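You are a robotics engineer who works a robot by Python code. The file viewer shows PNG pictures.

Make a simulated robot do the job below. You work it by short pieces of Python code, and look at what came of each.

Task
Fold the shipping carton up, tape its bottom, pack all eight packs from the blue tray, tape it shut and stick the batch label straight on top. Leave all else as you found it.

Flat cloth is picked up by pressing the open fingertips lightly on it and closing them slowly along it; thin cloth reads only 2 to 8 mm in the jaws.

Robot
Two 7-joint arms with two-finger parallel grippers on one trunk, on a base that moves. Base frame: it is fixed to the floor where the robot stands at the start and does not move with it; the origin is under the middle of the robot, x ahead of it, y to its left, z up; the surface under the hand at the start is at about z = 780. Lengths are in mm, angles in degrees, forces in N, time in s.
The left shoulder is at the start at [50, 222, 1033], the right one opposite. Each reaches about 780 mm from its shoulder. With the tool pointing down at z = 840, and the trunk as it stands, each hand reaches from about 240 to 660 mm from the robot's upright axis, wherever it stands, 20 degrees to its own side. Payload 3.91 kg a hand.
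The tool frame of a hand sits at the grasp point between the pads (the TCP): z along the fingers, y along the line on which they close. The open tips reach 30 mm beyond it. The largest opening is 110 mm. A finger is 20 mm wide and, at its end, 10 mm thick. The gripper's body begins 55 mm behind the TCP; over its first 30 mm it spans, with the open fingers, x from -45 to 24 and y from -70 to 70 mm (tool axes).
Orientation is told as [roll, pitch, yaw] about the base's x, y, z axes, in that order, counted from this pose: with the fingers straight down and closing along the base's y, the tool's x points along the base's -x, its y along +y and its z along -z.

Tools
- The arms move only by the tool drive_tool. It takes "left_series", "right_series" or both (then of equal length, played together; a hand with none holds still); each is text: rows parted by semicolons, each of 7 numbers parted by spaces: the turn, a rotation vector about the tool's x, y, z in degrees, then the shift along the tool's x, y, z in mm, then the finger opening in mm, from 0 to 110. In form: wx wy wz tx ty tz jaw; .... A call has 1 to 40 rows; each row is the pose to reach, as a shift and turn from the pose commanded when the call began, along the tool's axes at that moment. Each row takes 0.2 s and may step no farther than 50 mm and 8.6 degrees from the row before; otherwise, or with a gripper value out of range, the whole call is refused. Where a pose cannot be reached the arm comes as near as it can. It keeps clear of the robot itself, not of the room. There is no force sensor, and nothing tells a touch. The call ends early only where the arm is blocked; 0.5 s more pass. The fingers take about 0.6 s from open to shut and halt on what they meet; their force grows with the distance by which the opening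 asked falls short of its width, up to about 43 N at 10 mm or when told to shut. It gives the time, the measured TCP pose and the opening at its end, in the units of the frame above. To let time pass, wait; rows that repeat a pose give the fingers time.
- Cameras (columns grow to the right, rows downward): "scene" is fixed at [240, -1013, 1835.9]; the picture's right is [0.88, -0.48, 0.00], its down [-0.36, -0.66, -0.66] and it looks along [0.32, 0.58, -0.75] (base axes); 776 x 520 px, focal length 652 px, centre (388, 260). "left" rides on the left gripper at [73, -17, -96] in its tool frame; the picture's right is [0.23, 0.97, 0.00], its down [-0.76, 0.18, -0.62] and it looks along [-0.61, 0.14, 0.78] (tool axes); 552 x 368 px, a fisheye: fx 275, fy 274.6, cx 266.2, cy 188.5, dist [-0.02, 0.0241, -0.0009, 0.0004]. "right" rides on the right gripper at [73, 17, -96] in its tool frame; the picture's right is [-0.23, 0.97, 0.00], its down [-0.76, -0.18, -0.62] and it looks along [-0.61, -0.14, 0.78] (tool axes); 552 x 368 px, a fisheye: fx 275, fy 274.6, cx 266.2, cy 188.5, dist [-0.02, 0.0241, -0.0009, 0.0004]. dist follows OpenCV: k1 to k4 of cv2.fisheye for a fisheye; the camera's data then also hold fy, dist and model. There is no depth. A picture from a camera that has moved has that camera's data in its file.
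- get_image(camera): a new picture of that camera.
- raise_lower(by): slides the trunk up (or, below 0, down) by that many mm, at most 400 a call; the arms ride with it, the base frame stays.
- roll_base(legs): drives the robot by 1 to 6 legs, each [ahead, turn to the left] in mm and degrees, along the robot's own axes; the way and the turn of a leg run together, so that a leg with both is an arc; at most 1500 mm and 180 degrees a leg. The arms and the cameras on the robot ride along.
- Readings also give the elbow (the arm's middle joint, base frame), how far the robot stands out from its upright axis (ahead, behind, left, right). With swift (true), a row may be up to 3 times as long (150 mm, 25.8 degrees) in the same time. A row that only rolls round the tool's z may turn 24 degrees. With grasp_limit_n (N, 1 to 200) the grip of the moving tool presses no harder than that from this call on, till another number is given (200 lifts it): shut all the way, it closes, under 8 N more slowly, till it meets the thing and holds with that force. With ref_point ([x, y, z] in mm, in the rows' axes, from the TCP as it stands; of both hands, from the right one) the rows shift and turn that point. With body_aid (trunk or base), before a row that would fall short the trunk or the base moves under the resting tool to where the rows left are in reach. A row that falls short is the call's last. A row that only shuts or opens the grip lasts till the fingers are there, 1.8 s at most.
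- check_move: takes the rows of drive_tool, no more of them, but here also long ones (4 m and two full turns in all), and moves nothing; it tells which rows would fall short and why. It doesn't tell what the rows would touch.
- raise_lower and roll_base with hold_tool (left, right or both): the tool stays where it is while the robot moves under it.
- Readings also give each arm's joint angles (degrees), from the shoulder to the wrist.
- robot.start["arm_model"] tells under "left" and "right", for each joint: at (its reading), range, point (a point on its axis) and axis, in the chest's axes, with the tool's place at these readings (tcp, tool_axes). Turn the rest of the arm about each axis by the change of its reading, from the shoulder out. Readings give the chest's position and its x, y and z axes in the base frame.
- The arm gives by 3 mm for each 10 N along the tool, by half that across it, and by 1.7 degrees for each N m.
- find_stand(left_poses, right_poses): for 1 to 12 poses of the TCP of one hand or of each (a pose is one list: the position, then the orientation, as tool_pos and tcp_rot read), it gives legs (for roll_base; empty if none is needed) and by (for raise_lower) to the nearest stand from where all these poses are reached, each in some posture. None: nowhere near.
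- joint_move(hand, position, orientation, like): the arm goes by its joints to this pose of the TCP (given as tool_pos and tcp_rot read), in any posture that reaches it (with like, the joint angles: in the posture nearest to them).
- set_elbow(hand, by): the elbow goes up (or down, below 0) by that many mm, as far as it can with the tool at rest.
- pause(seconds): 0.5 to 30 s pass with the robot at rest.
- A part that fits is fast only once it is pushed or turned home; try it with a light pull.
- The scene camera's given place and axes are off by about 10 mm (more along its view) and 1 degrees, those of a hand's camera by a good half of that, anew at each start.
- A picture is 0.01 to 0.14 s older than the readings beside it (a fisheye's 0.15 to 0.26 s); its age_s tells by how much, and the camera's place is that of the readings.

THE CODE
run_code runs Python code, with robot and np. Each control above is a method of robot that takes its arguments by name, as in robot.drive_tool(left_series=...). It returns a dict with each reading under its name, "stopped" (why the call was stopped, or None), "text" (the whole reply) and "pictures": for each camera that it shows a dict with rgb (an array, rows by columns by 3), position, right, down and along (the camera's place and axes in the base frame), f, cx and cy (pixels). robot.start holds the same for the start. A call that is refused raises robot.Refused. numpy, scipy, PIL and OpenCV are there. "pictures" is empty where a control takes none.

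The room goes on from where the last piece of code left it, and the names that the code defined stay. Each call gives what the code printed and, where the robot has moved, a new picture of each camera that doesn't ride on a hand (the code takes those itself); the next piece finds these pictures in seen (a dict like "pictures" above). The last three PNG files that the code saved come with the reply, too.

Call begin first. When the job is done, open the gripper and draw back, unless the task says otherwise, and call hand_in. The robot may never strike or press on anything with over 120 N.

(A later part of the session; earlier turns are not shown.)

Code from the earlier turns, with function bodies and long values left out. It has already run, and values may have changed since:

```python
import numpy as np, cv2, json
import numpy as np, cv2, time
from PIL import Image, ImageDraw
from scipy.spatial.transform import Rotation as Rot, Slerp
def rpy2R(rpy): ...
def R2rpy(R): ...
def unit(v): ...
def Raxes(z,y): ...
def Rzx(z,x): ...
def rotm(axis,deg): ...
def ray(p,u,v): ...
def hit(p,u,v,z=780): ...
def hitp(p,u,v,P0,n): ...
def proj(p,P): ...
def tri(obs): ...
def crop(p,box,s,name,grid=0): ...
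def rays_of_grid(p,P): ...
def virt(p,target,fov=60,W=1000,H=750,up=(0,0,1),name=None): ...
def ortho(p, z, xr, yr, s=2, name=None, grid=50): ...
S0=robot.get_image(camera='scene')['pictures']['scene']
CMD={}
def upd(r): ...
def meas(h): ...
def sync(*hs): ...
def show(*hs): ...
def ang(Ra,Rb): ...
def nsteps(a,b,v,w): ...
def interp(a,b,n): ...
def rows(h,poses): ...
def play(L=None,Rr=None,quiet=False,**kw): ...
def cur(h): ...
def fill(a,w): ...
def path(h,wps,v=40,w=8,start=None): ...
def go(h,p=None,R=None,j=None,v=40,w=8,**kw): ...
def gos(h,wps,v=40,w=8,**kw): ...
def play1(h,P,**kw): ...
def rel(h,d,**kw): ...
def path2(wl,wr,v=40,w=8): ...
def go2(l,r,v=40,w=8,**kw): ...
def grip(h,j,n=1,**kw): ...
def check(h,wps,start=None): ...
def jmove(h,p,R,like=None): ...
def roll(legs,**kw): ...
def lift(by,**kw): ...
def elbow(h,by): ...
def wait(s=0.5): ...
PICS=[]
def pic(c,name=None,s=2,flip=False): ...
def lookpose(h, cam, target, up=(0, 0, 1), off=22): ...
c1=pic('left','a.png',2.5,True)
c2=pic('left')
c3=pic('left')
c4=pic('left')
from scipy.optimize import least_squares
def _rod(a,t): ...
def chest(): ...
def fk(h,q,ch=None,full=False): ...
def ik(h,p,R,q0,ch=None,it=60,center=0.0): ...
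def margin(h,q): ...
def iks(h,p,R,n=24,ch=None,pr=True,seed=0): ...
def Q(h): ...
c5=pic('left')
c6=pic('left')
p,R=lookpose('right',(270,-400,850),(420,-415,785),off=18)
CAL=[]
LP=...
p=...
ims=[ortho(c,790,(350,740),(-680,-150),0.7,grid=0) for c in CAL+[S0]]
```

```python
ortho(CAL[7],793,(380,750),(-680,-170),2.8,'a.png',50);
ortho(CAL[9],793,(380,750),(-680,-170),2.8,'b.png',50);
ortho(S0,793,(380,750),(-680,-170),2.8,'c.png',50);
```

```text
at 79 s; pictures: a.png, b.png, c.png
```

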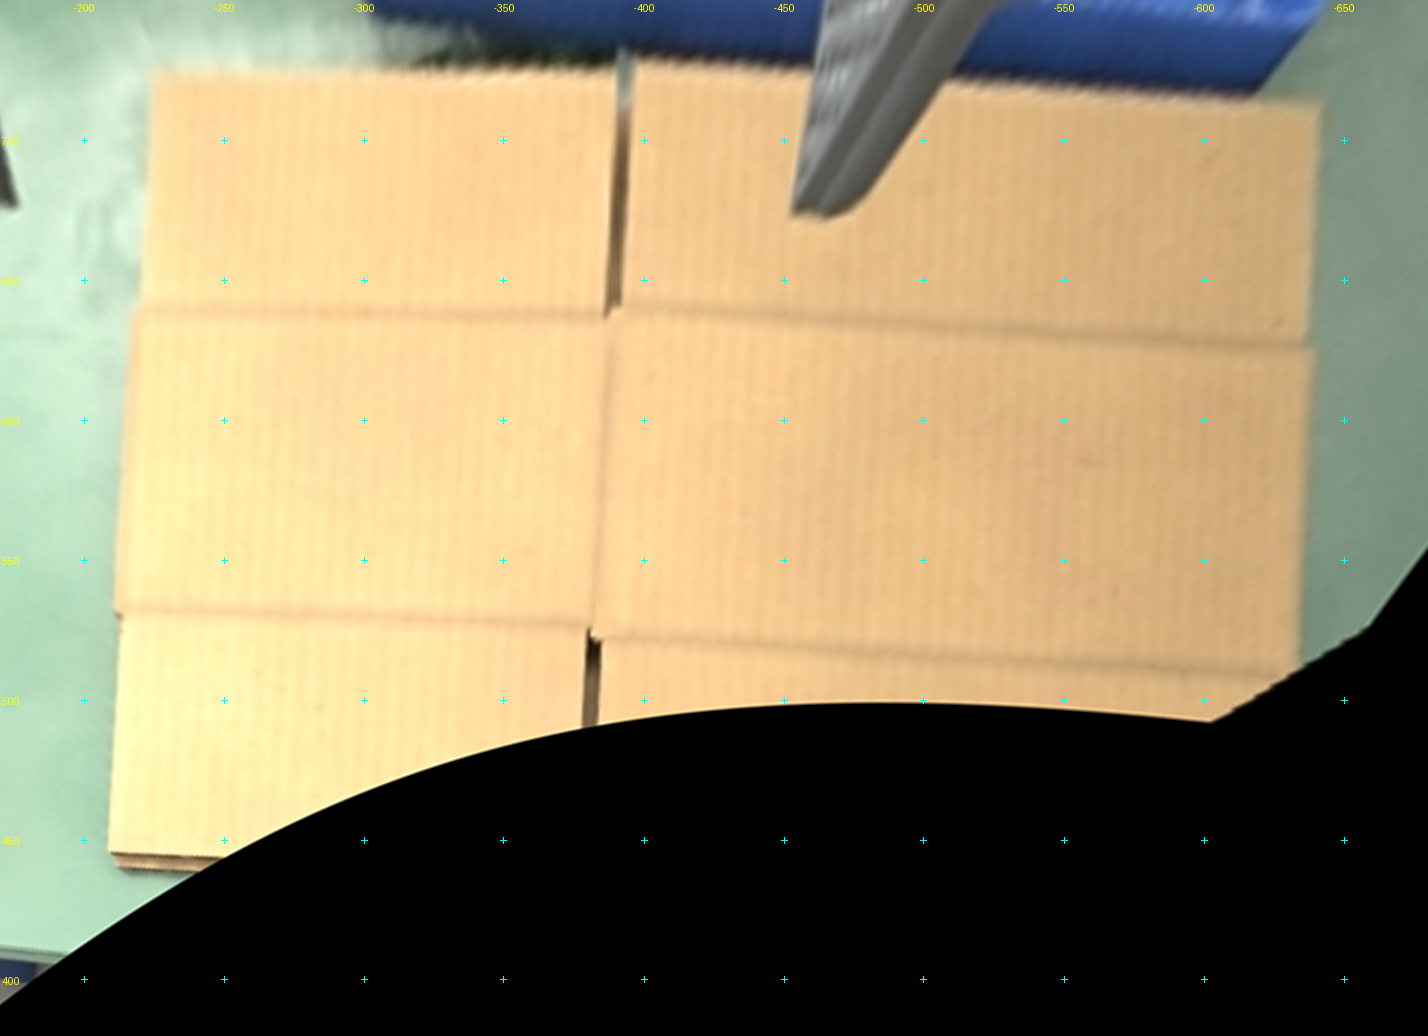

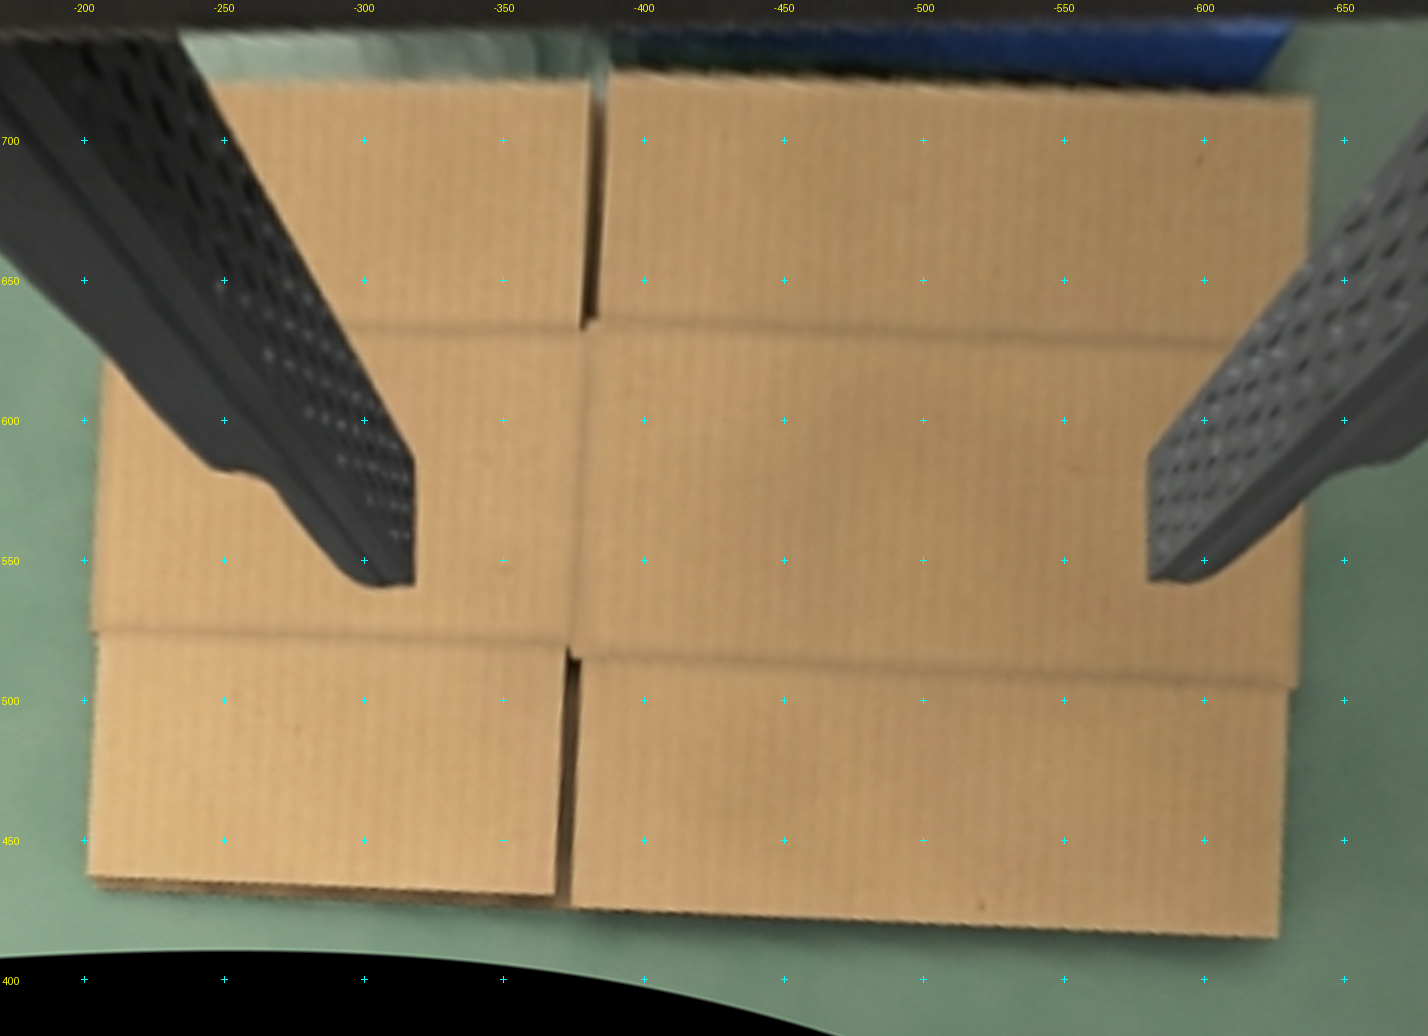

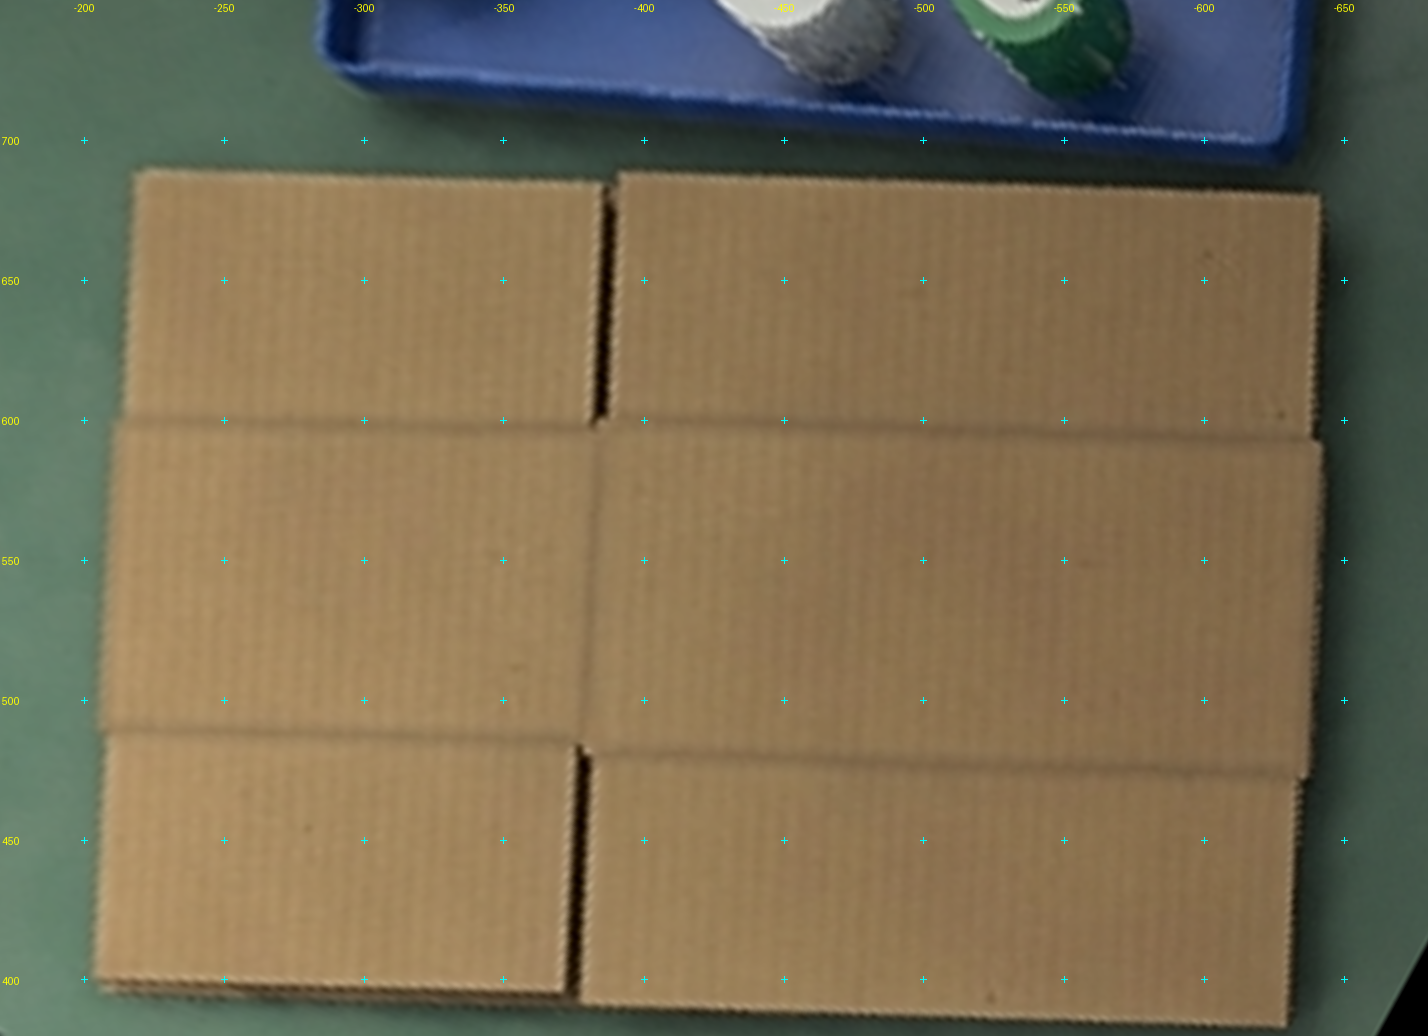

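```python
feat_px=dict(TL=(135,171),TR=(1321,196),BR=(1287,1027),BL=(95,976),SF=(600,420),SN=(584,752),SNO=(565,987),SFO=(618,172))
F0={k:np.array([750-v/2.8,-170-u/2.8,793.]) for k,(u,v) in feat_px.items()}
def patch(p,P,half,s=3):
    a=np.arange(-half*s,half*s+1)/s; Y,X=np.meshgrid(P[1]-a,P[0]-a)
    return rays_of_grid(p,np.stack([X,Y,np.full_like(X,P[2])],-1))
def fe(im): im=im.astype(np.float32); return im[...,0]-0.6*im[...,2]
OBS=[]; tiles=[]
for k,P in F0.items():
    T=fe(patch(S0,P,9)); OBS.append((S0,k,proj(S0,P))); row=[patch(S0,P,12)]
    for i,c in enumerate(CAL):
        if i in(2,6,12): continue
        G=P+[35,1,0]; I=patch(c,G,22); m=cv2.matchTemplate(fe(I),T,cv2.TM_CCOEFF_NORMED); _,mx,_,loc=cv2.minMaxLoc(m)
        X=G+[-(loc[1]-39)/3,-(loc[0]-39)/3,0]; t=patch(c,X,12).copy()
        if mx>0.85: OBS.append((c,k,proj(c,X))); cv2.circle(t,(36,36),2,(255,0,0),-1)
        row.append(t)
    tiles.append(np.hstack(row))
im=np.vstack(tiles); Image.fromarray(im).resize((int(im.shape[1]*1.5),int(im.shape[0]*1.5))).save('a.png')
crop(c1,(0,0,552,260),2.8,'b.png',20)
crop(S0,(160,0,530,260),4,'c.png',20)
```

```text
at 79 s; pictures: a.png, b.png, c.png
```

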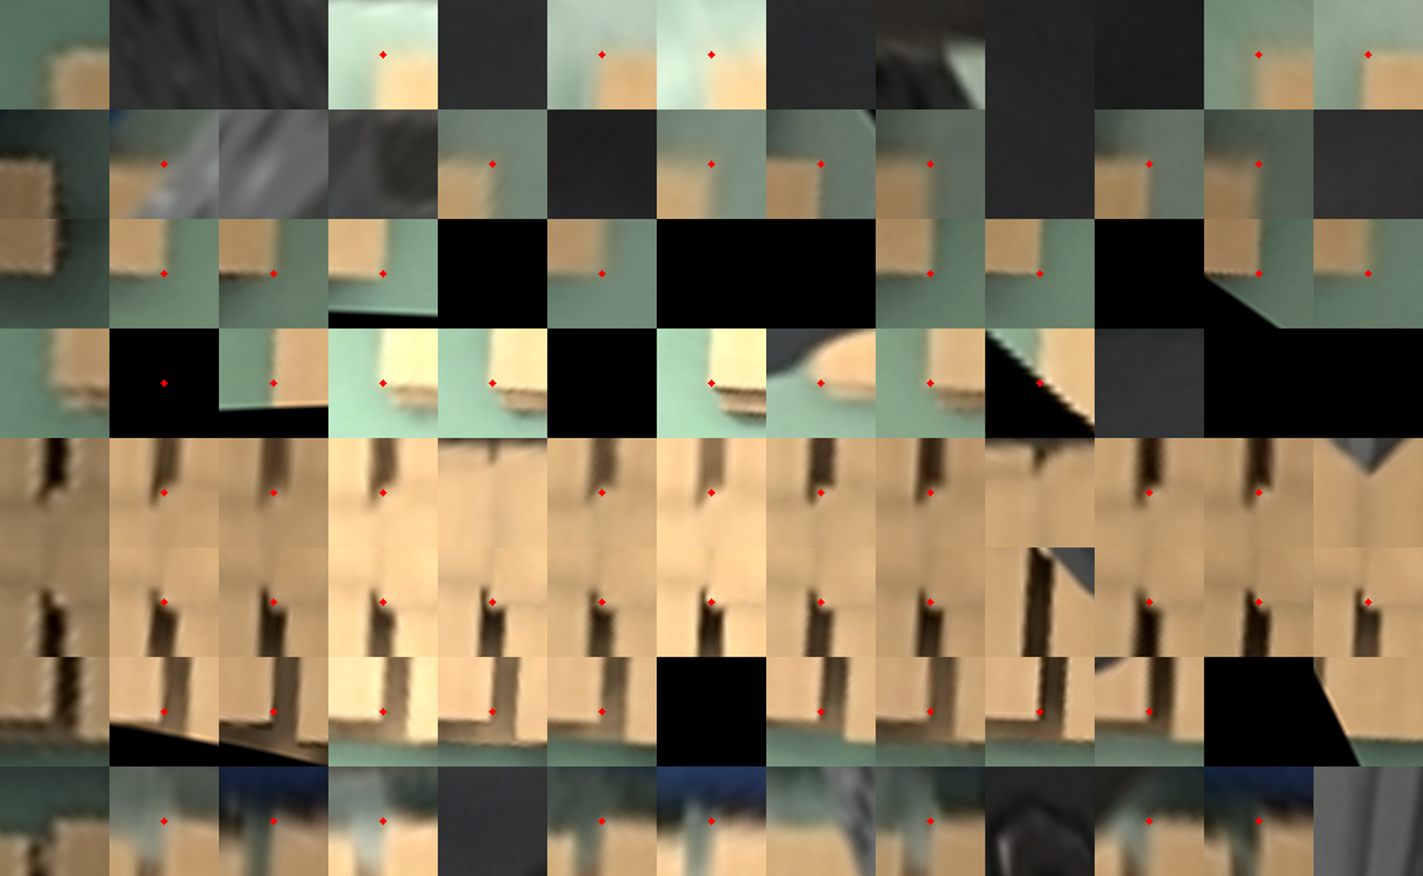

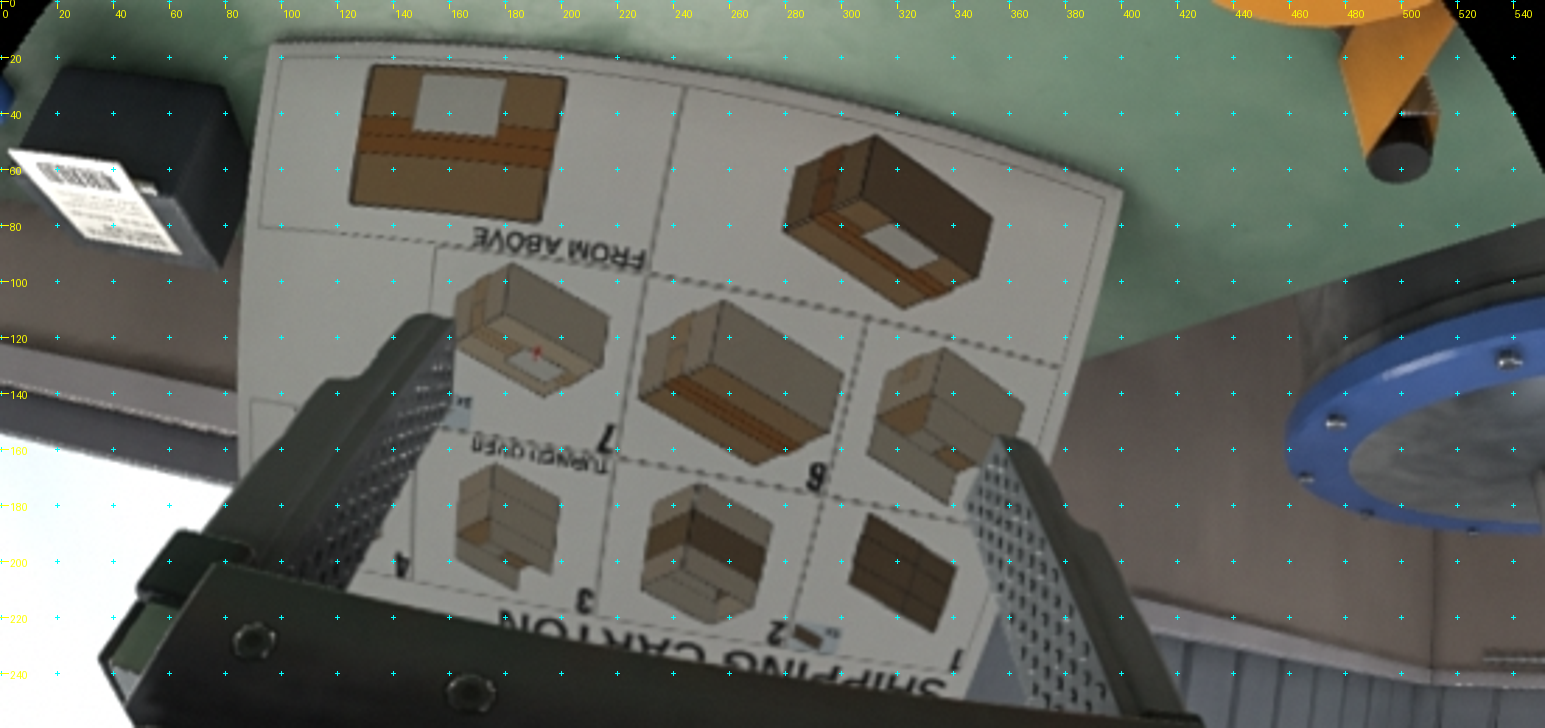

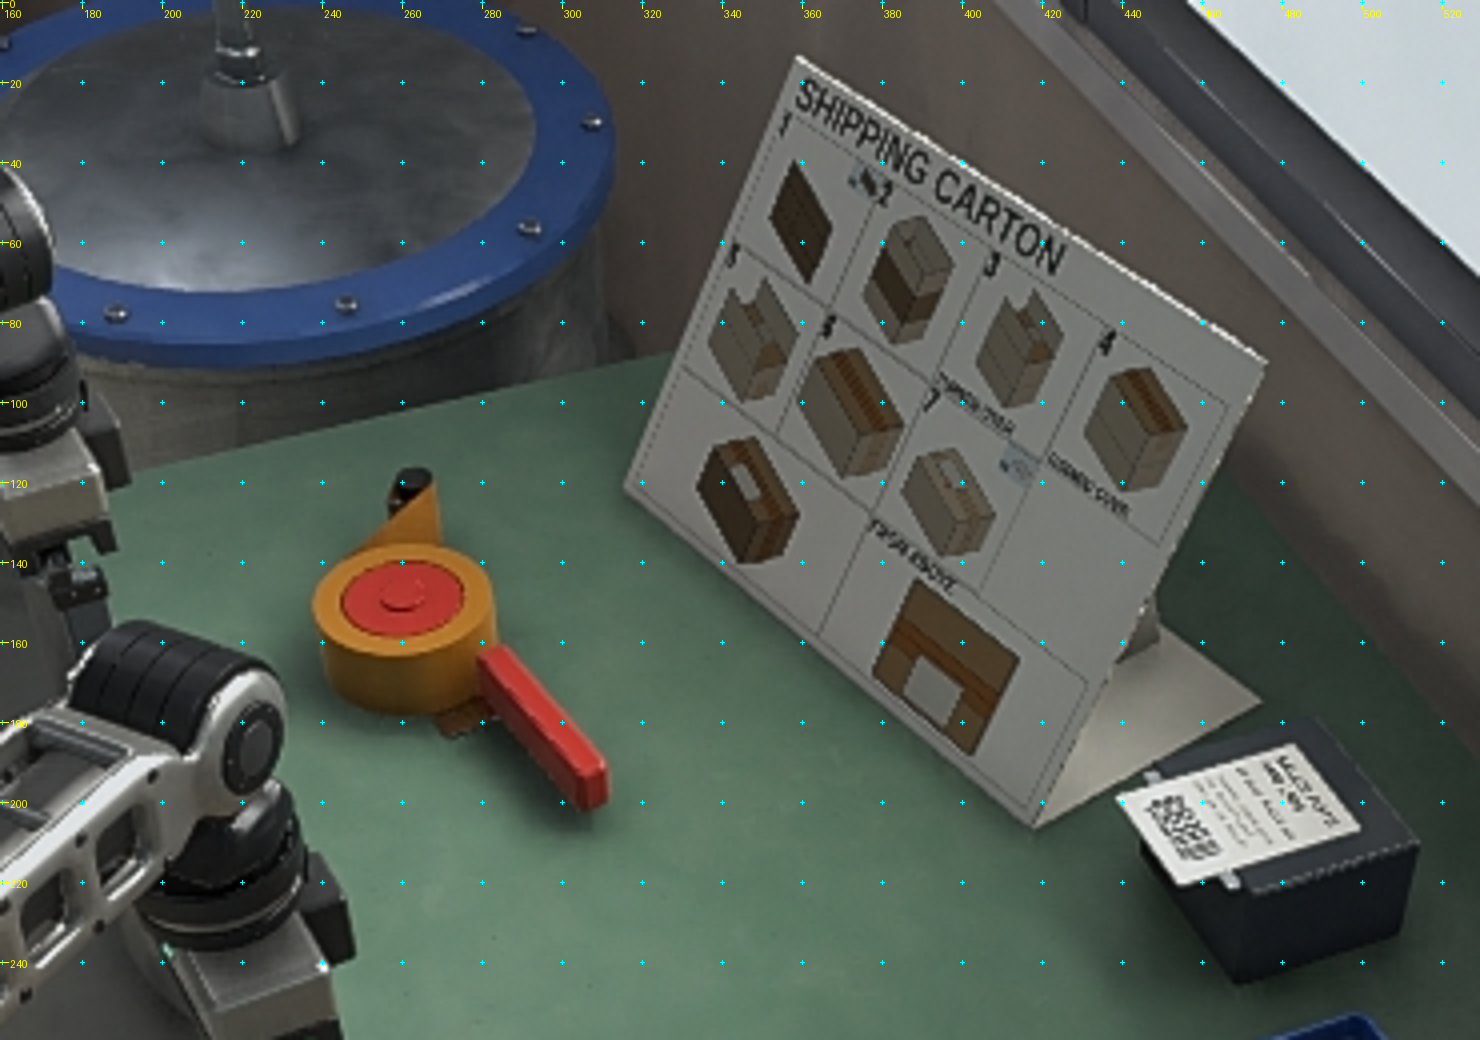

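```python
idx={id(c):i for i,c in enumerate(CAL)}
O=[(c,k,uv) for c,k,uv in OBS if not(k=='SFO' or (k=='BL' and idx.get(id(c),-1) in(0,1,5,8,10,11,13,14)) or (k=='TR' and idx.get(id(c))==0) or (k=='SNO' and c is S0))]
v6=virt(c6,(620,290,810),70,1200,900); v2=virt(c2,(880,60,960),80,1400,1000)
def vv(c,v,u_,v_): return proj(c,c['position']+100*ray(v,u_,v_))
O+=[(S0,'cBL',(315.4,121.2)),(c1,'cBL',(400.6,67.3)),(c6,'cBL',vv(c6,v6,207,368)),(S0,'cBR',(417.8,206.3)),(c1,'cBR',(96.3,15)),
 (S0,'rol',(263.1,118.6)),(c1,'rol',(498.5,57.5)),(c4,'rol',proj(c4,(666,333.8,835))),(c5,'rol',proj(c5,(670,339,835))),(c6,'rol',vv(c6,v6,321,357)),
 (S0,'hub',(260,147.8)),(c4,'hub',proj(c4,(616.4,231.4,835))),(c5,'hub',proj(c5,(620.4,236.4,835))),(c3,'hub',proj(c3,(629.7,223.4,810))),
 (S0,'lNL',(438.4,198.6)),(c1,'lNL',(42,57.5)),(c2,'lNL',vv(c2,v2,1278,775)),(S0,'lNR',(454.3,220.6)),(c1,'lNR',(3,53)),(S0,'lFL',(483.3,185.2)),(c1,'lFL',(64.5,90)),(c2,'lFL',vv(c2,v2,1152,635)),
 (S0,'fTL',(389,143.8)),(c1,'fTL',(192.5,78.3)),(c2,'fTL',vv(c2,v2,659,765)),(S0,'fTR',(414.3,164.3)),(c1,'fTR',(124.5,72)),(c2,'fTR',vv(c2,v2,908,744))]
def corr(p,d):
    q=dict(p); A=np.c_[p['right'],p['down'],p['along']]
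    q['position']=p['position']+A@d[:3]; B=A@Rot.from_rotvec(np.radians(d[3:6])).as_matrix()
    q['right'],q['down'],q['along']=B.T; return q
def bundle(O,x0=None):
    keys=sorted(set(k for _,k,_ in O)); X0=np.array([tri([(c,*uv) for c,kk,uv in O if kk==k])[0] for k in keys])
    cams=['scene','left','right']; ps=list({id(c):c for c,_,_ in O}.values())
    def f(x):
        d={c:x[6*i:6*i+6] for i,c in enumerate(cams)}; X=x[18:].reshape(-1,3)
        cc={id(c):corr(c,d[c.get('cam','scene')]) for c in ps}
        r=[proj(cc[id(c)],X[keys.index(k)])-np.array(uv) for c,k,uv in O]
        return np.r_[np.ravel(r)/0.7,x[:6]/[10,10,15,1,1,1],x[6:12]/[5,5,5,.6,.6,.6],x[12:18]/[5,5,5,.6,.6,.6]]
    s=least_squares(f,np.r_[np.zeros(18),X0.ravel()],loss='soft_l1')
    r=s.fun[:2*len(O)].reshape(-1,2)*0.7
    print('rms',np.sqrt((r**2).mean()),[(idx.get(id(c),c.get('cam')),k,np.round(e,1)) for (c,k,_),e in zip(O,r) if np.abs(e).max()>1.5])
    return {c:s.x[6*i:6*i+6] for i,c in enumerate(cams)},dict(zip(keys,s.x[18:].reshape(-1,3)))
DC,LM=bundle(O)
for k,v in DC.items(): print(k,np.round(v,2).tolist())
for k,v in LM.items(): print(k,v)
```

```text
rms 0.8765892270048073 [(0, 'BR', array([ 1.6, -1.1])), (10, 'BR', array([ 1.6, -0.4])), (0, 'SF', array([2.2, 0.3])), (0, 'SN', array([ 2.7, -0.4])), (8, 'SN', array([ 0.1, -1.5])), (0, 'SNO', array([ 3.5, -0.8])), (4, 'SNO', array([ 2.2, -0.1])), ('left', 'cBL', array([-0.2, -3.7])), ('left', 'cBL', array([0.4, 2. ])), ('left', 'rol', array([ 0.1, -3.8])), ('left', 'rol', array([2.5, 0.6])), (None, 'hub', array([0.4, 2.1])), ('left', 'hub', array([-2. , -0.8])), ('left', 'lNL', array([-1.8, -0.4])), ('left', 'lNL', array([1.6, 0.9]))]
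scene [-5.05, -7.01, -7.77, 0.41, 1.89, -0.27]
left [2.6, 3.27, -10.41, -0.39, 0.2, -0.13]
right [-6.34, 5.98, -0.55, -0.09, 0.06, 0.6]
BL [ 445.7 -194.   780.5]
BR [ 416.6 -634.   793.6]
SF [ 642.1 -386.8  793.8]
SN [ 521.  -380.5  793.8]
SNO [ 436.1 -373.   794.4]
TL [ 739.1 -213.8  788. ]
TR [ 719.6 -648.7  794.3]
cBL [815.6 331.7 783.9]
cBR [886.4 -82.  783.7]
fTL [897.9  78.7 853.2]
fTR [911.5 -17.3 854.6]
hub [621.5 229.8 830.8]
lFL [1009.4 -158.8  856.9]
lNL [ 894.4 -146.9  855.1]
lNR [ 889.8 -219.4  853.9]
rol [675.1 341.4 832.9]
at 79 s; pictures: none, as the robot has not moved
```

```python
def drawpts(p,Ps,box,s,cols):
    im=Image.fromarray(p['rgb']).crop(box); im=im.resize((int(im.width*s),int(im.height*s)),Image.BICUBIC); d=ImageDraw.Draw(im)
    for uvs,col in zip(Ps,cols):
        for u,v in np.atleast_2d(uvs):
            x=(u-box[0]+.5)*s; y=(v-box[1]+.5)*s; d.ellipse([x-2,y-2,x+2,y+2],fill=col)
    return im
tips=np.array([[a,b,30] for a in(-10,10) for b in(-55,55)])
ims=[]
for c in (CAL[3],CAL[9]):
    p_,R_=c['tool']; W=p_+tips@R_.T
    print(R_.T@(c['position']-p_))
    uv0=proj(c,W); uv1=proj(corr(c,DC[c['cam']]),W); print(uv0,uv1)
    for j in (0,1):
        m=uv0[[j,j+2]].mean(0).astype(int); box=(m[0]-35,m[1]-35,m[0]+35,m[1]+35); print(box)
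        ims.append(np.array(drawpts(c,[uv0,uv1],box,8,[(255,0,0),(0,255,255)])))
Image.fromarray(np.vstack([np.hstack(ims[:2]),np.hstack(ims[2:])])).save('a.png')
```

```text
[ 72.4 -16.8 -94.7]
[[164.2 149.1]
 [352.6 184.8]
 [165.5 116.3]
 [366.3 157.3]] [[165.7 144.2]
 [342.7 178.2]
 [167.2 113.5]
 [355.2 152. ]]
(np.int64(129), np.int64(97), np.int64(199), np.int64(167))
(np.int64(324), np.int64(136), np.int64(394), np.int64(206))
[ 71.8  18.7 -96.1]
[[177.9 183.3]
 [364.9 147.4]
 [164.2 155.9]
 [363.3 114.6]] [[187.7 173.7]
 [373.6 135.9]
 [174.5 145.8]
 [372.  103.3]]
(np.int64(136), np.int64(134), np.int64(206), np.int64(204))
(np.int64(329), np.int64(96), np.int64(399), np.int64(166))
at 79 s; pictures: a.png
```

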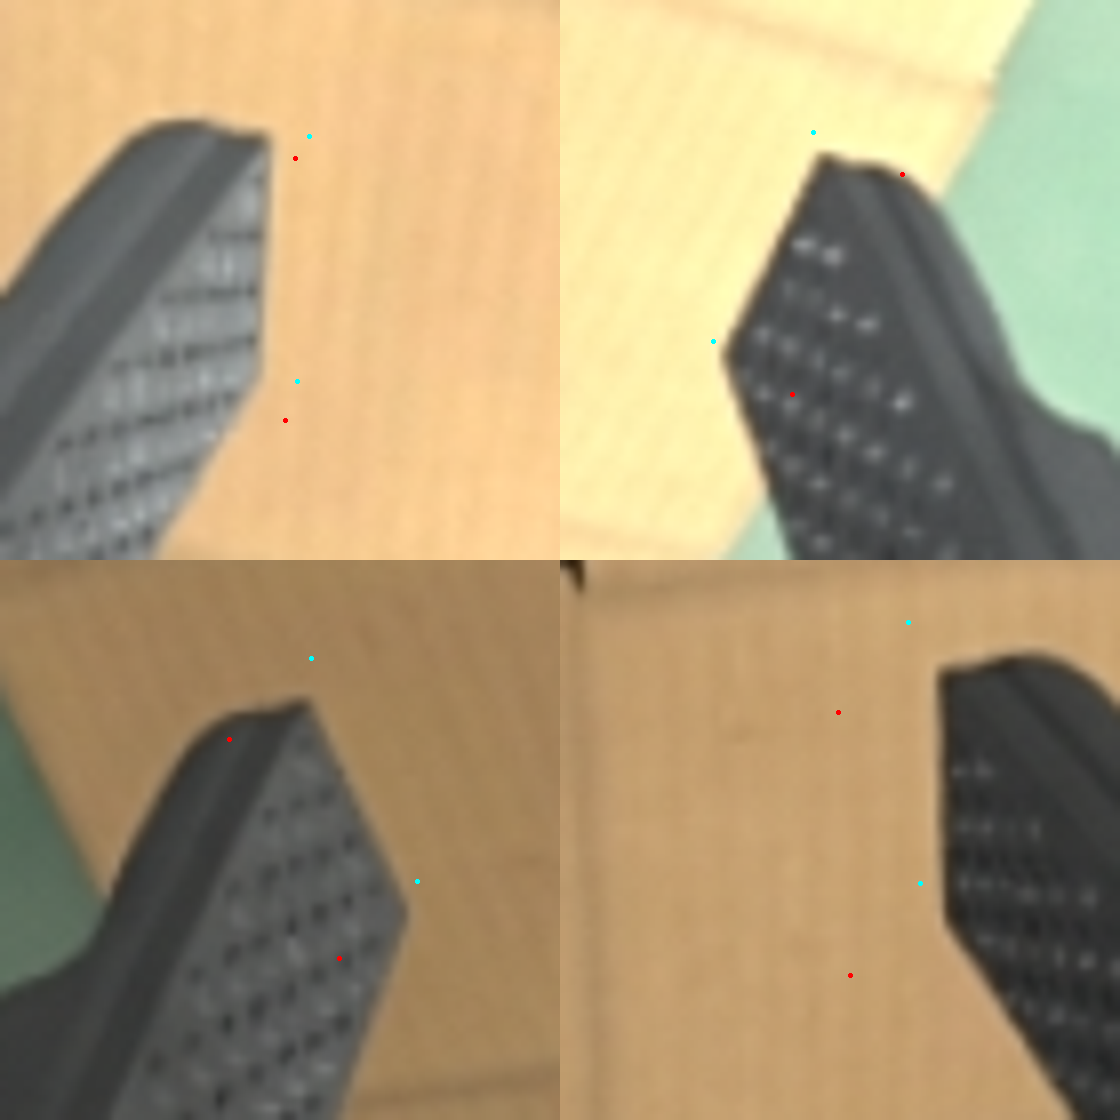

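```python
FT={'left':[((10,-55,30),(162.4,113.4)),((-10,-55,30),(161.3,143.8)),((10,55,30),(356.3,154.6)),((-10,55,30),(343.8,180))],
    'right':[((10,-55,30),(173.9,150.9)),((-10,-55,30),(186.6,177.5)),((10,55,30),(375.75,109)),((-10,55,30),(376.6,140.3))]}
NOM={}
for h in('left','right'):
    cs=[c for c in PICS if c['cam']==h]
    pos=np.mean([c['tool'][1].T@(c['position']-c['tool'][0]) for c in cs],0)
    A=Rot.from_matrix([c['tool'][1].T@np.c_[c['right'],c['down'],c['along']] for c in cs]).mean().as_matrix()
    print(h,pos,np.std([c['tool'][1].T@(c['position']-c['tool'][0]) for c in cs],0))
    q=dict(cs[0]); q.update(position=pos,right=A[:,0],down=A[:,1],along=A[:,2]); NOM[h]=q
def bundle(O):
    keys=sorted(set(k for _,k,_ in O)); X0=np.array([tri([(c,*uv) for c,kk,uv in O if kk==k])[0] for k in keys])
    cams=['scene','left','right']; ps=list({id(c):c for c,_,_ in O}.values()); n=len(ps)
    grp=[([keys.index(k) for cc,k,uv in O if cc is c],np.array([uv for cc,k,uv in O if cc is c])) for c in ps]
    def f(x):
        d={c:x[6*i:6*i+6] for i,c in enumerate(cams)}; E=x[18:18+6*n].reshape(n,6); X=x[18+6*n:].reshape(-1,3); r=[]
        for c,e,(ii,uv) in zip(ps,E,grp):
            nm=c.get('cam','scene'); r.append(np.ravel(proj(corr(c,d[nm]+(e if nm!='scene' else 0)),X[ii])-uv)/0.6)
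        for h in FT: r.append(np.ravel(proj(corr(NOM[h],d[h]),[a for a,b in FT[h]])-np.array([b for a,b in FT[h]]))/0.5)
        return np.r_[np.concatenate(r),x[:6]/[10,10,15,1,1,1],x[6:12]/[5,5,5,.6,.6,.6],x[12:18]/[5,5,5,.6,.6,.6],np.ravel(E/[1,1,1,.12,.12,.12])]
    s=least_squares(f,np.r_[np.zeros(18+6*n),X0.ravel()],loss='soft_l1',max_nfev=25)
    r=s.fun[:2*len(O)]*0.6; print('rms',np.sqrt((r**2).mean()),np.abs(r).max(),'fingers',s.fun[2*len(O):2*len(O)+16]*0.5)
    print(s.x[18:18+6*n].reshape(n,6)[:,:3].T)
    return {c:s.x[6*i:6*i+6] for i,c in enumerate(cams)},dict(zip(keys,s.x[18+6*n:].reshape(-1,3)))
t=time.time(); DC,LM=bundle(O); print(time.time()-t)
for k,v in DC.items(): print(k,np.round(v,2).tolist())
for k,v in LM.items(): print(k,v)
```

```text
left [ 72.4 -16.6 -94.9] [0.8 0.7 0.6]
right [ 73.   17.8 -96. ] [0.7 0.8 1. ]
rms 2.4141383943015455 11.56673390737592 fingers [ 0.4  0.6  0.3  1.8  0.1 -1.  -0.2  0.7  0.2 -0.2  1.   1.4 -0.7 -0.5 -0.5  1. ]
[[-0.   0.3 -1.8 -1.   0.7 -1.9  0.5  2.  -0.6  1.2  1.2 -1.1  0.9 -0.4 -1.8  0.1 -3.9  0.7  1.8]
 [ 0.  -1.2  0.1  0.6  0.4 -1.9 -1.6 -1.5 -1.   0.1 -1.3  0.3 -1.4 -0.2  1.3 -2.5 -0.5 -0.2 -2.6]
 [-0.   0.6  0.8  2.5 -3.3  0.8 -3.8  0.4 -0.9  0.8 -0.1 -0.8 -0.2 -5.8  0.4 -0.2 -0.7  0.1 -0.8]]
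6.45732569694519
scene [0.59, -0.23, 1.77, 0.69, 0.64, -1.07]
left [3.74, 3.1, -5.37, 0.22, 0.03, -0.11]
right [-6.95, 3.81, 2.03, 0.07, 0.45, 0.5]
BL [ 422.7 -257.2  867.1]
BR [ 415.3 -630.5  793.1]
SF [ 626.5 -387.2  803.7]
SN [ 515.2 -380.5  797.6]
SNO [ 432.8 -373.8  796.4]
TL [ 697.  -234.   815.2]
TR [ 702.5 -636.2  801.9]
cBL [783.9 325.5 794.3]
cBR [852.7 -71.5 790.1]
fTL [849.7  75.8 871.5]
fTR [873.6  -8.1 863.5]
hub [610.9 235.  840.7]
lFL [ 974.2 -141.9  857.3]
lNL [ 868.1 -131.   857.9]
lNR [ 863.  -202.6  851.8]
rol [663.1 337.1 837.9]
at 79 s; pictures: none, as the robot has not moved
```

```python
def bundle(O):
    keys=sorted(set(k for _,k,_ in O)); X0=np.array([tri([(c,*uv) for c,kk,uv in O if kk==k])[0] for k in keys])
    cams=['scene','left','right']; ps=list({id(c):c for c,_,_ in O}.values()); n=len(ps)
    grp=[([keys.index(k) for cc,k,uv in O if cc is c],np.array([uv for cc,k,uv in O if cc is c])) for c in ps]
    def f(x):
        d={c:x[6*i:6*i+6] for i,c in enumerate(cams)}; E=x[18:18+6*n].reshape(n,6); X=x[18+6*n:].reshape(-1,3); r=[]
        for c,e,(ii,uv) in zip(ps,E,grp):
            nm=c.get('cam','scene'); r.append(np.ravel(proj(corr(c,d[nm]+(e if nm!='scene' else 0)),X[ii])-uv)/0.6)
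        for h in FT: r.append(np.ravel(proj(corr(NOM[h],d[h]),[a for a,b in FT[h]])-np.array([b for a,b in FT[h]]))/0.5)
        return np.r_[np.concatenate(r),x[:6]/[10,10,15,1,1,1],x[6:12]/[5,5,5,.6,.6,.6],x[12:18]/[5,5,5,.6,.6,.6],np.ravel(E/[1,1,1,.12,.12,.12])]
    s=least_squares(f,np.r_[np.zeros(18+6*n),X0.ravel()],max_nfev=20,x_scale='jac')
    s=least_squares(f,s.x,loss='soft_l1',f_scale=1.5,max_nfev=20,x_scale='jac')
    r=s.fun[:2*len(O)]*0.6; print('rms',np.sqrt((r**2).mean()),np.abs(r).max(),'fingers',s.fun[2*len(O):2*len(O)+16]*0.5)
    print(s.x[18:18+6*n].reshape(n,6)[:,:3].T)
    return {c:s.x[6*i:6*i+6] for i,c in enumerate(cams)},dict(zip(keys,s.x[18+6*n:].reshape(-1,3)))
DC,LM=bundle(O)
for k,v in DC.items(): print(k,np.round(v,2).tolist())
for k,v in LM.items(): print(k,v)
```

```text
rms 0.2109580380977343 1.0576495802475137 fingers [ 0.7 -0.3  0.4  0.8 -0.1 -1.  -0.6  0.4 -0.3 -0.6  0.6  0.9 -0.3 -1.  -0.1  0.7]
[[-0.  -0.2 -0.8 -0.   0.3  0.8  0.3 -0.5 -0.3 -0.4  2.4 -1.1  0.6 -0.2  0.9 -0.4 -1.5 -0.3  0.7]
 [ 0.   0.8  0.3 -1.  -0.3 -0.  -0.  -1.   0.   0.6 -0.1 -0.   0.2 -1.   0.5  1.8 -0.3  2.8 -1.5]
 [-0.   0.2 -0.2 -0.3 -0.3 -0.2 -0.7  0.  -0.4 -0.1 -0.5  0.1  1.3 -5.6 -0.1  0.1 -0.3  0.  -0.5]]
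scene [-0.32, -3.86, -1.82, 0.48, 1.68, -0.25]
left [3.23, 2.67, -5.76, -0.06, 0.25, -0.37]
right [-6.03, 3.14, 2.57, -0.24, 0.16, 0.42]
BL [ 444.4 -199.6  784.7]
BR [ 418.4 -632.7  791.4]
SF [ 641.5 -386.4  791.5]
SN [ 521.4 -380.3  791.2]
SNO [ 436.8 -373.6  791.9]
TL [ 737.9 -214.   784.9]
TR [ 720.3 -647.2  791.6]
cBL [815.3 332.3 781.2]
cBR [883.5 -83.3 782.1]
fTL [896.4  78.6 850.7]
fTR [910.6 -16.6 852. ]
hub [622.1 231.9 831.7]
lFL [1008.3 -157.9  854.3]
lNL [ 893.9 -146.2  852.9]
lNR [ 887.5 -220.5  852.8]
rol [673.9 340.9 832.4]
at 79 s; pictures: none, as the robot has not moved
```

```python
lib4=r'''
def corr(p,d):
    q=dict(p); A=np.c_[p['right'],p['down'],p['along']]
    q['position']=p['position']+A@d[:3]; B=A@Rot.from_rotvec(np.radians(d[3:6])).as_matrix()
    q['right'],q['down'],q['along']=B.T; return q
def pic(c,name=None,s=2,flip=False):
    r=robot.get_image(camera=c); p=r['pictures'][c]; p['cam']=c
    if c!='scene': p['tool']=meas(c)
    p=corr(p,DC[c]); PICS.append(p)
    if name:
        im=Image.fromarray(p['rgb']); im=im.resize((int(im.width*s),int(im.height*s)),Image.BICUBIC)
        if flip: im=im.rotate(180)
        im.save(name)
    return p
def sview(target,fov=30,name='s.png',W=1100,H=850):
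    p=pic('scene'); return virt(p,target,fov,W,H,name=name)
def hview(h,name,fov=105,W=1200,H=700,off=24):
    p=pic(h); R=p['tool'][1]; d=R@[-np.sin(np.radians(off)),0,np.cos(np.radians(off))]
    return virt(p,p['position']+100*d,fov,W,H,up=-R[:,0],name=name)
Z=np.array([0,0,1.]); X_=np.array([1.,0,0]); Y_=np.array([0,1.,0])
def sd(a): return np.sin(np.radians(a))
def cd(a): return np.cos(np.radians(a))
'''
open('lib4.py','w').write(lib4); exec(lib4)
json.dump({k:v.tolist() for k,v in DC.items()},open('dc.json','w'))
S0c=corr(S0,DC['scene'])
roll([[60,0]])
U=np.array([0.9988,-0.049,0]); V=np.array([0.049,0.9988,0]); EL=np.array([591.2,-203.8,779]); ER=np.array([569.3,-643,788])
def Lstop(g,dy=0,dz=1):
    z=-V*sd(g)-Z*cd(g); x=V*cd(g)-Z*sd(g); R=Rzx(z,x)
    tip=EL+V*(dy+10*cd(g))+Z*(dz+10*sd(g)); return tip-30*z,R
def Rpush(P,b):
    z=V*sd(b)-Z*cd(b); y=V*cd(b)+Z*sd(b); R=Raxes(z,y)
    return np.array(P)-R@[0,-55,30],R
for g in(0,35): p,R=Lstop(g); print(p,R2rpy(R)); iks('left',p,R)
for P in(ER,ER+V*178+Z*150): p,R=Rpush(P,40); print(p,R2rpy(R)); iks('right',p,R)
```

```text
None [50.4, -398.9, -1.7] [382.0, 293.0, 571.0, 565.0]
[ 591.7 -193.8  810. ] [  0.    0.  -92.8]
[ 90  37 -96  76 -89  84 128] m 31 elb [ 361  -22 1029]
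[ 86  37 -90  76  88 -87 -52] m 28 elb [ 360  -22 1016]
[ 592.4 -178.4  810.3] [ -0.  -35.  -92.8]
[ 80  47 -87  68 -60  74 103] m 41 elb [326  22 998]
[ 66  44 -60  68 103 -84 -73] m 31 elb [321  12 950]
[101 -14 124  68  90  93  38] m 9 elb [ 395 -242 1077]
[  99  -15  120   68  -87  -95 -142] m 8 elb [ 395 -248 1067]
[ 570.4 -620.2  846.3] [40.   0.  -2.8]
[ 65  46 -56  76 105 -82  25] m 33 elb [ 293 -830  950]
[  65   46  -57   76  -74   82 -155] m 17 elb [ 293 -831  952]
[109 -16 130  76  88  93 129] m 7 elb [ 376 -561 1114]
[107 -17 128  76 -89 -95 -51] m 6 elb [ 376 -556 1107]
[-61 146  26  76   0  55 168] m 1 elb [ 320 -788 1139]
[ 579.1 -442.4  996.3] [40.   0.  -2.8]
[  92   26  -71   73  -68   79 -130] m 36 elb [ 367 -744 1048]
[ 88  25 -64  73 106 -83  51] m 32 elb [ 371 -737 1030]
at 80 s; pictures: scene
```

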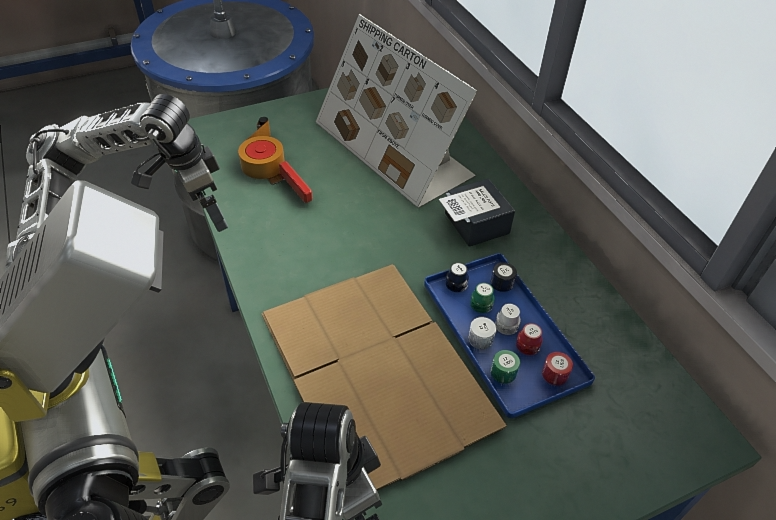

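```python
p,R=Lstop(0,10)
jmove('left',(520,-160,980),R,like=[90,45,-85,90,88,-87,-50])
pr,Rr=Rpush(ER-V*15,40)
jmove('right',(520,-660,980),Rr,like=[75,50,-60,85,105,-82,25])
go2((p+Z*25,R,70),(pr+Z*40,Rr,110))
for z in (816,812,810,808,806):
    go('left',(p[0],p[1],z),quiet=True); print(z,meas('left')[0]-CMD['left'][0])
    if meas('left')[0][2]-z>2.5: break
hview('left','a.png'); hview('right','b.png');
```

```text
L p [ 520.5 -159.5  980.7] rpy [  0.    0.1 -93. ] w 109.9 err [0. 0. 0.] [0. 0. 0.] q [ 107   49  -88   92  102 -104  -46] elb [ 315   25 1095]
R p [ 519.3 -659.5  979.6] rpy [40.3  0.1 -2.7] w 109.9 err [0. 0. 0.] [0. 0. 0.] q [ 77  57 -53  86 116 -94  35] elb [ 262 -865 1008]
L p [ 592.1 -183.2  832.3] rpy [  0.1  -0.2 -92.8] w 69.7 err [-0.1  0.6 -2.7] [-0.2 -0.1  0. ] q [ 91  38 -94  77  92 -87 -53] elb [ 360  -14 1034]
R p [ 568.9 -634.7  885.1] rpy [39.6 -0.1 -2.8] w 109.9 err [-0.8  0.5 -1.2] [-0.4 -0.1  0. ] q [ 71  48 -58  76 109 -86  26] elb [ 292 -839  973]
816 [ 0.  -0.9 -2.8]
812 [-0.8 -0.4 -2.5]
810 [-0.6 -0.4 -0.6]
808 [-0.7 -0.5  2.1]
806 [-0.3 -0.5  4.1]
at 95 s; pictures: scene, a.png, b.png
```

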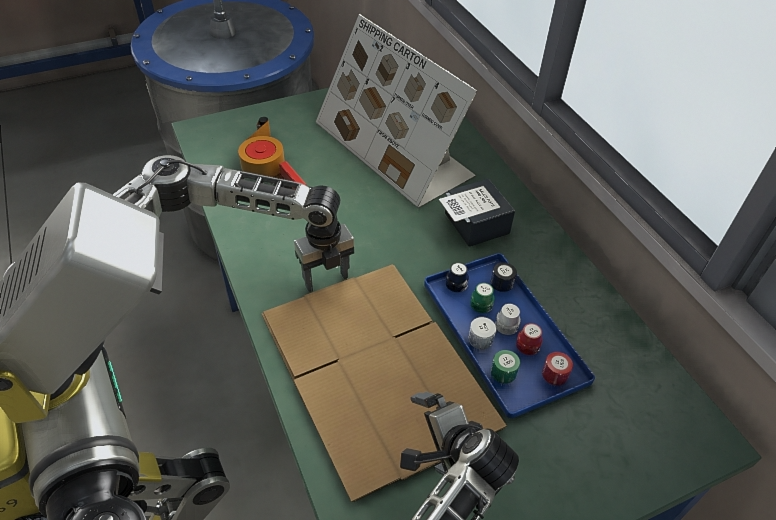

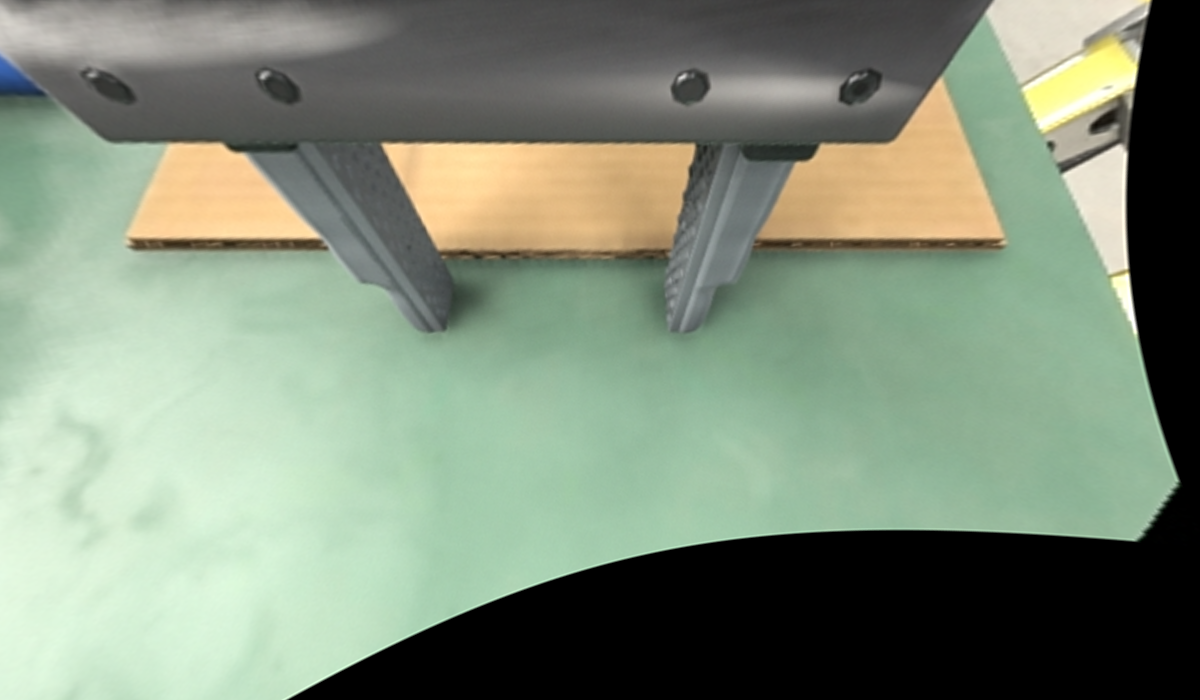

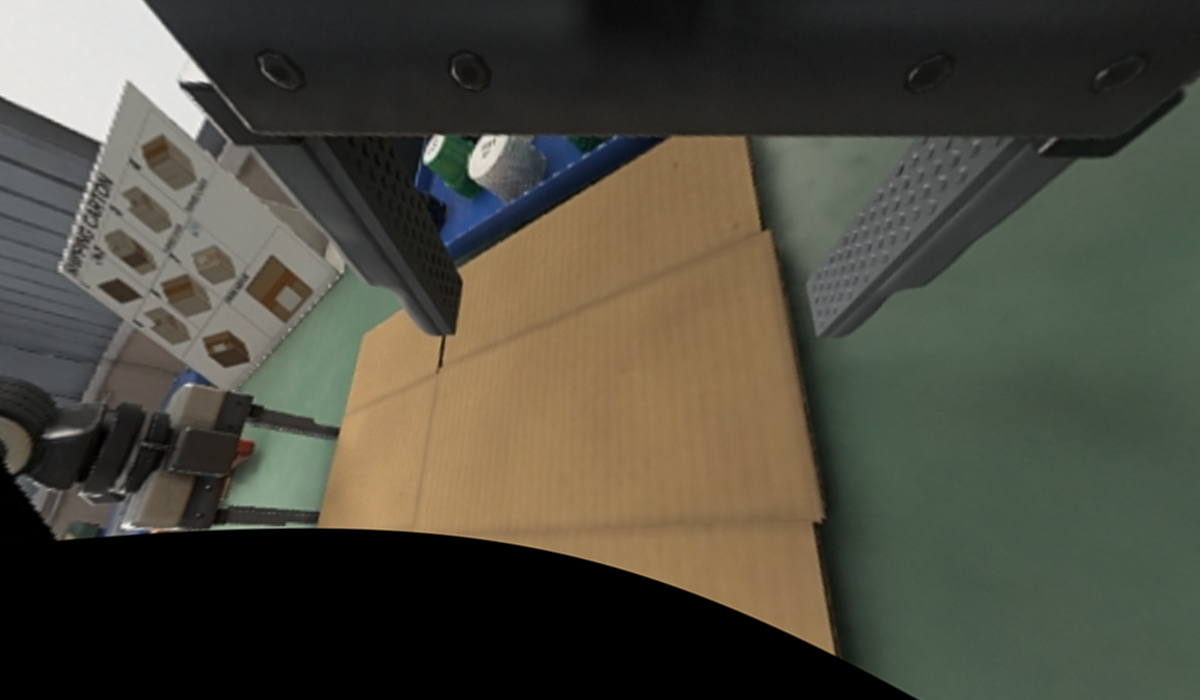

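```python
def shiftcmd(h,d): CMD[h]=(CMD[h][0]+np.array(d,float),CMD[h][1])
def trim(h,k=0.7):
    p,R=meas(h); cp,cR=CMD[h]
    CMD[h]=(cp+k*(p-cp),Rot.from_rotvec(k*Rot.from_matrix(R@cR.T).as_rotvec()).as_matrix()@cR)
shiftcmd('left',(-.4,-.3,-2.6)); shiftcmd('right',(-.5,.3,-1))
EL[2]=780
p,R=Lstop(0,10,1); go('left',p,R)
p,R=Lstop(0,0.5,1)
P=ER-V*12; P[2]=790
go2((p,R),Rpush(P,40),v=15)
for z in (786,784,782):
    P[2]=z; go('right',*Rpush(P,40),quiet=True); print(z,meas('right')[0]-CMD['right'][0])
    if meas('right')[0][2]-CMD['right'][0][2]>1.6: break
hview('left','a.png'); hview('right','b.png');
```

```text
L p [ 594.2 -183.6  812.4] rpy [  0.   -0.1 -92.7] w 69.9 err [2.  0.2 1.4] [-0.1  0.   0.1] q [ 89  38 -94  76  90 -86 -54] elb [ 360  -19 1025]
L p [ 592.9 -192.5  814. ] rpy [  0.   -0.1 -92.7] w 70.0 err [1.2 0.8 3. ] [-0.1  0.   0.1] q [ 89  37 -93  76  90 -86 -52] elb [ 362  -23 1021]
R p [ 571.4 -634.4  850.5] rpy [39.6 -0.1 -2.8] w 109.9 err [ 1.6 -2.2  2.2] [-0.4 -0.1  0. ] q [ 67  48 -59  75 108 -83  24] elb [ 290 -838  958]
786 [ 1.5 -2.4  1.4]
784 [ 0.8 -1.6  2.5]
at 97 s; pictures: scene, a.png, b.png
```

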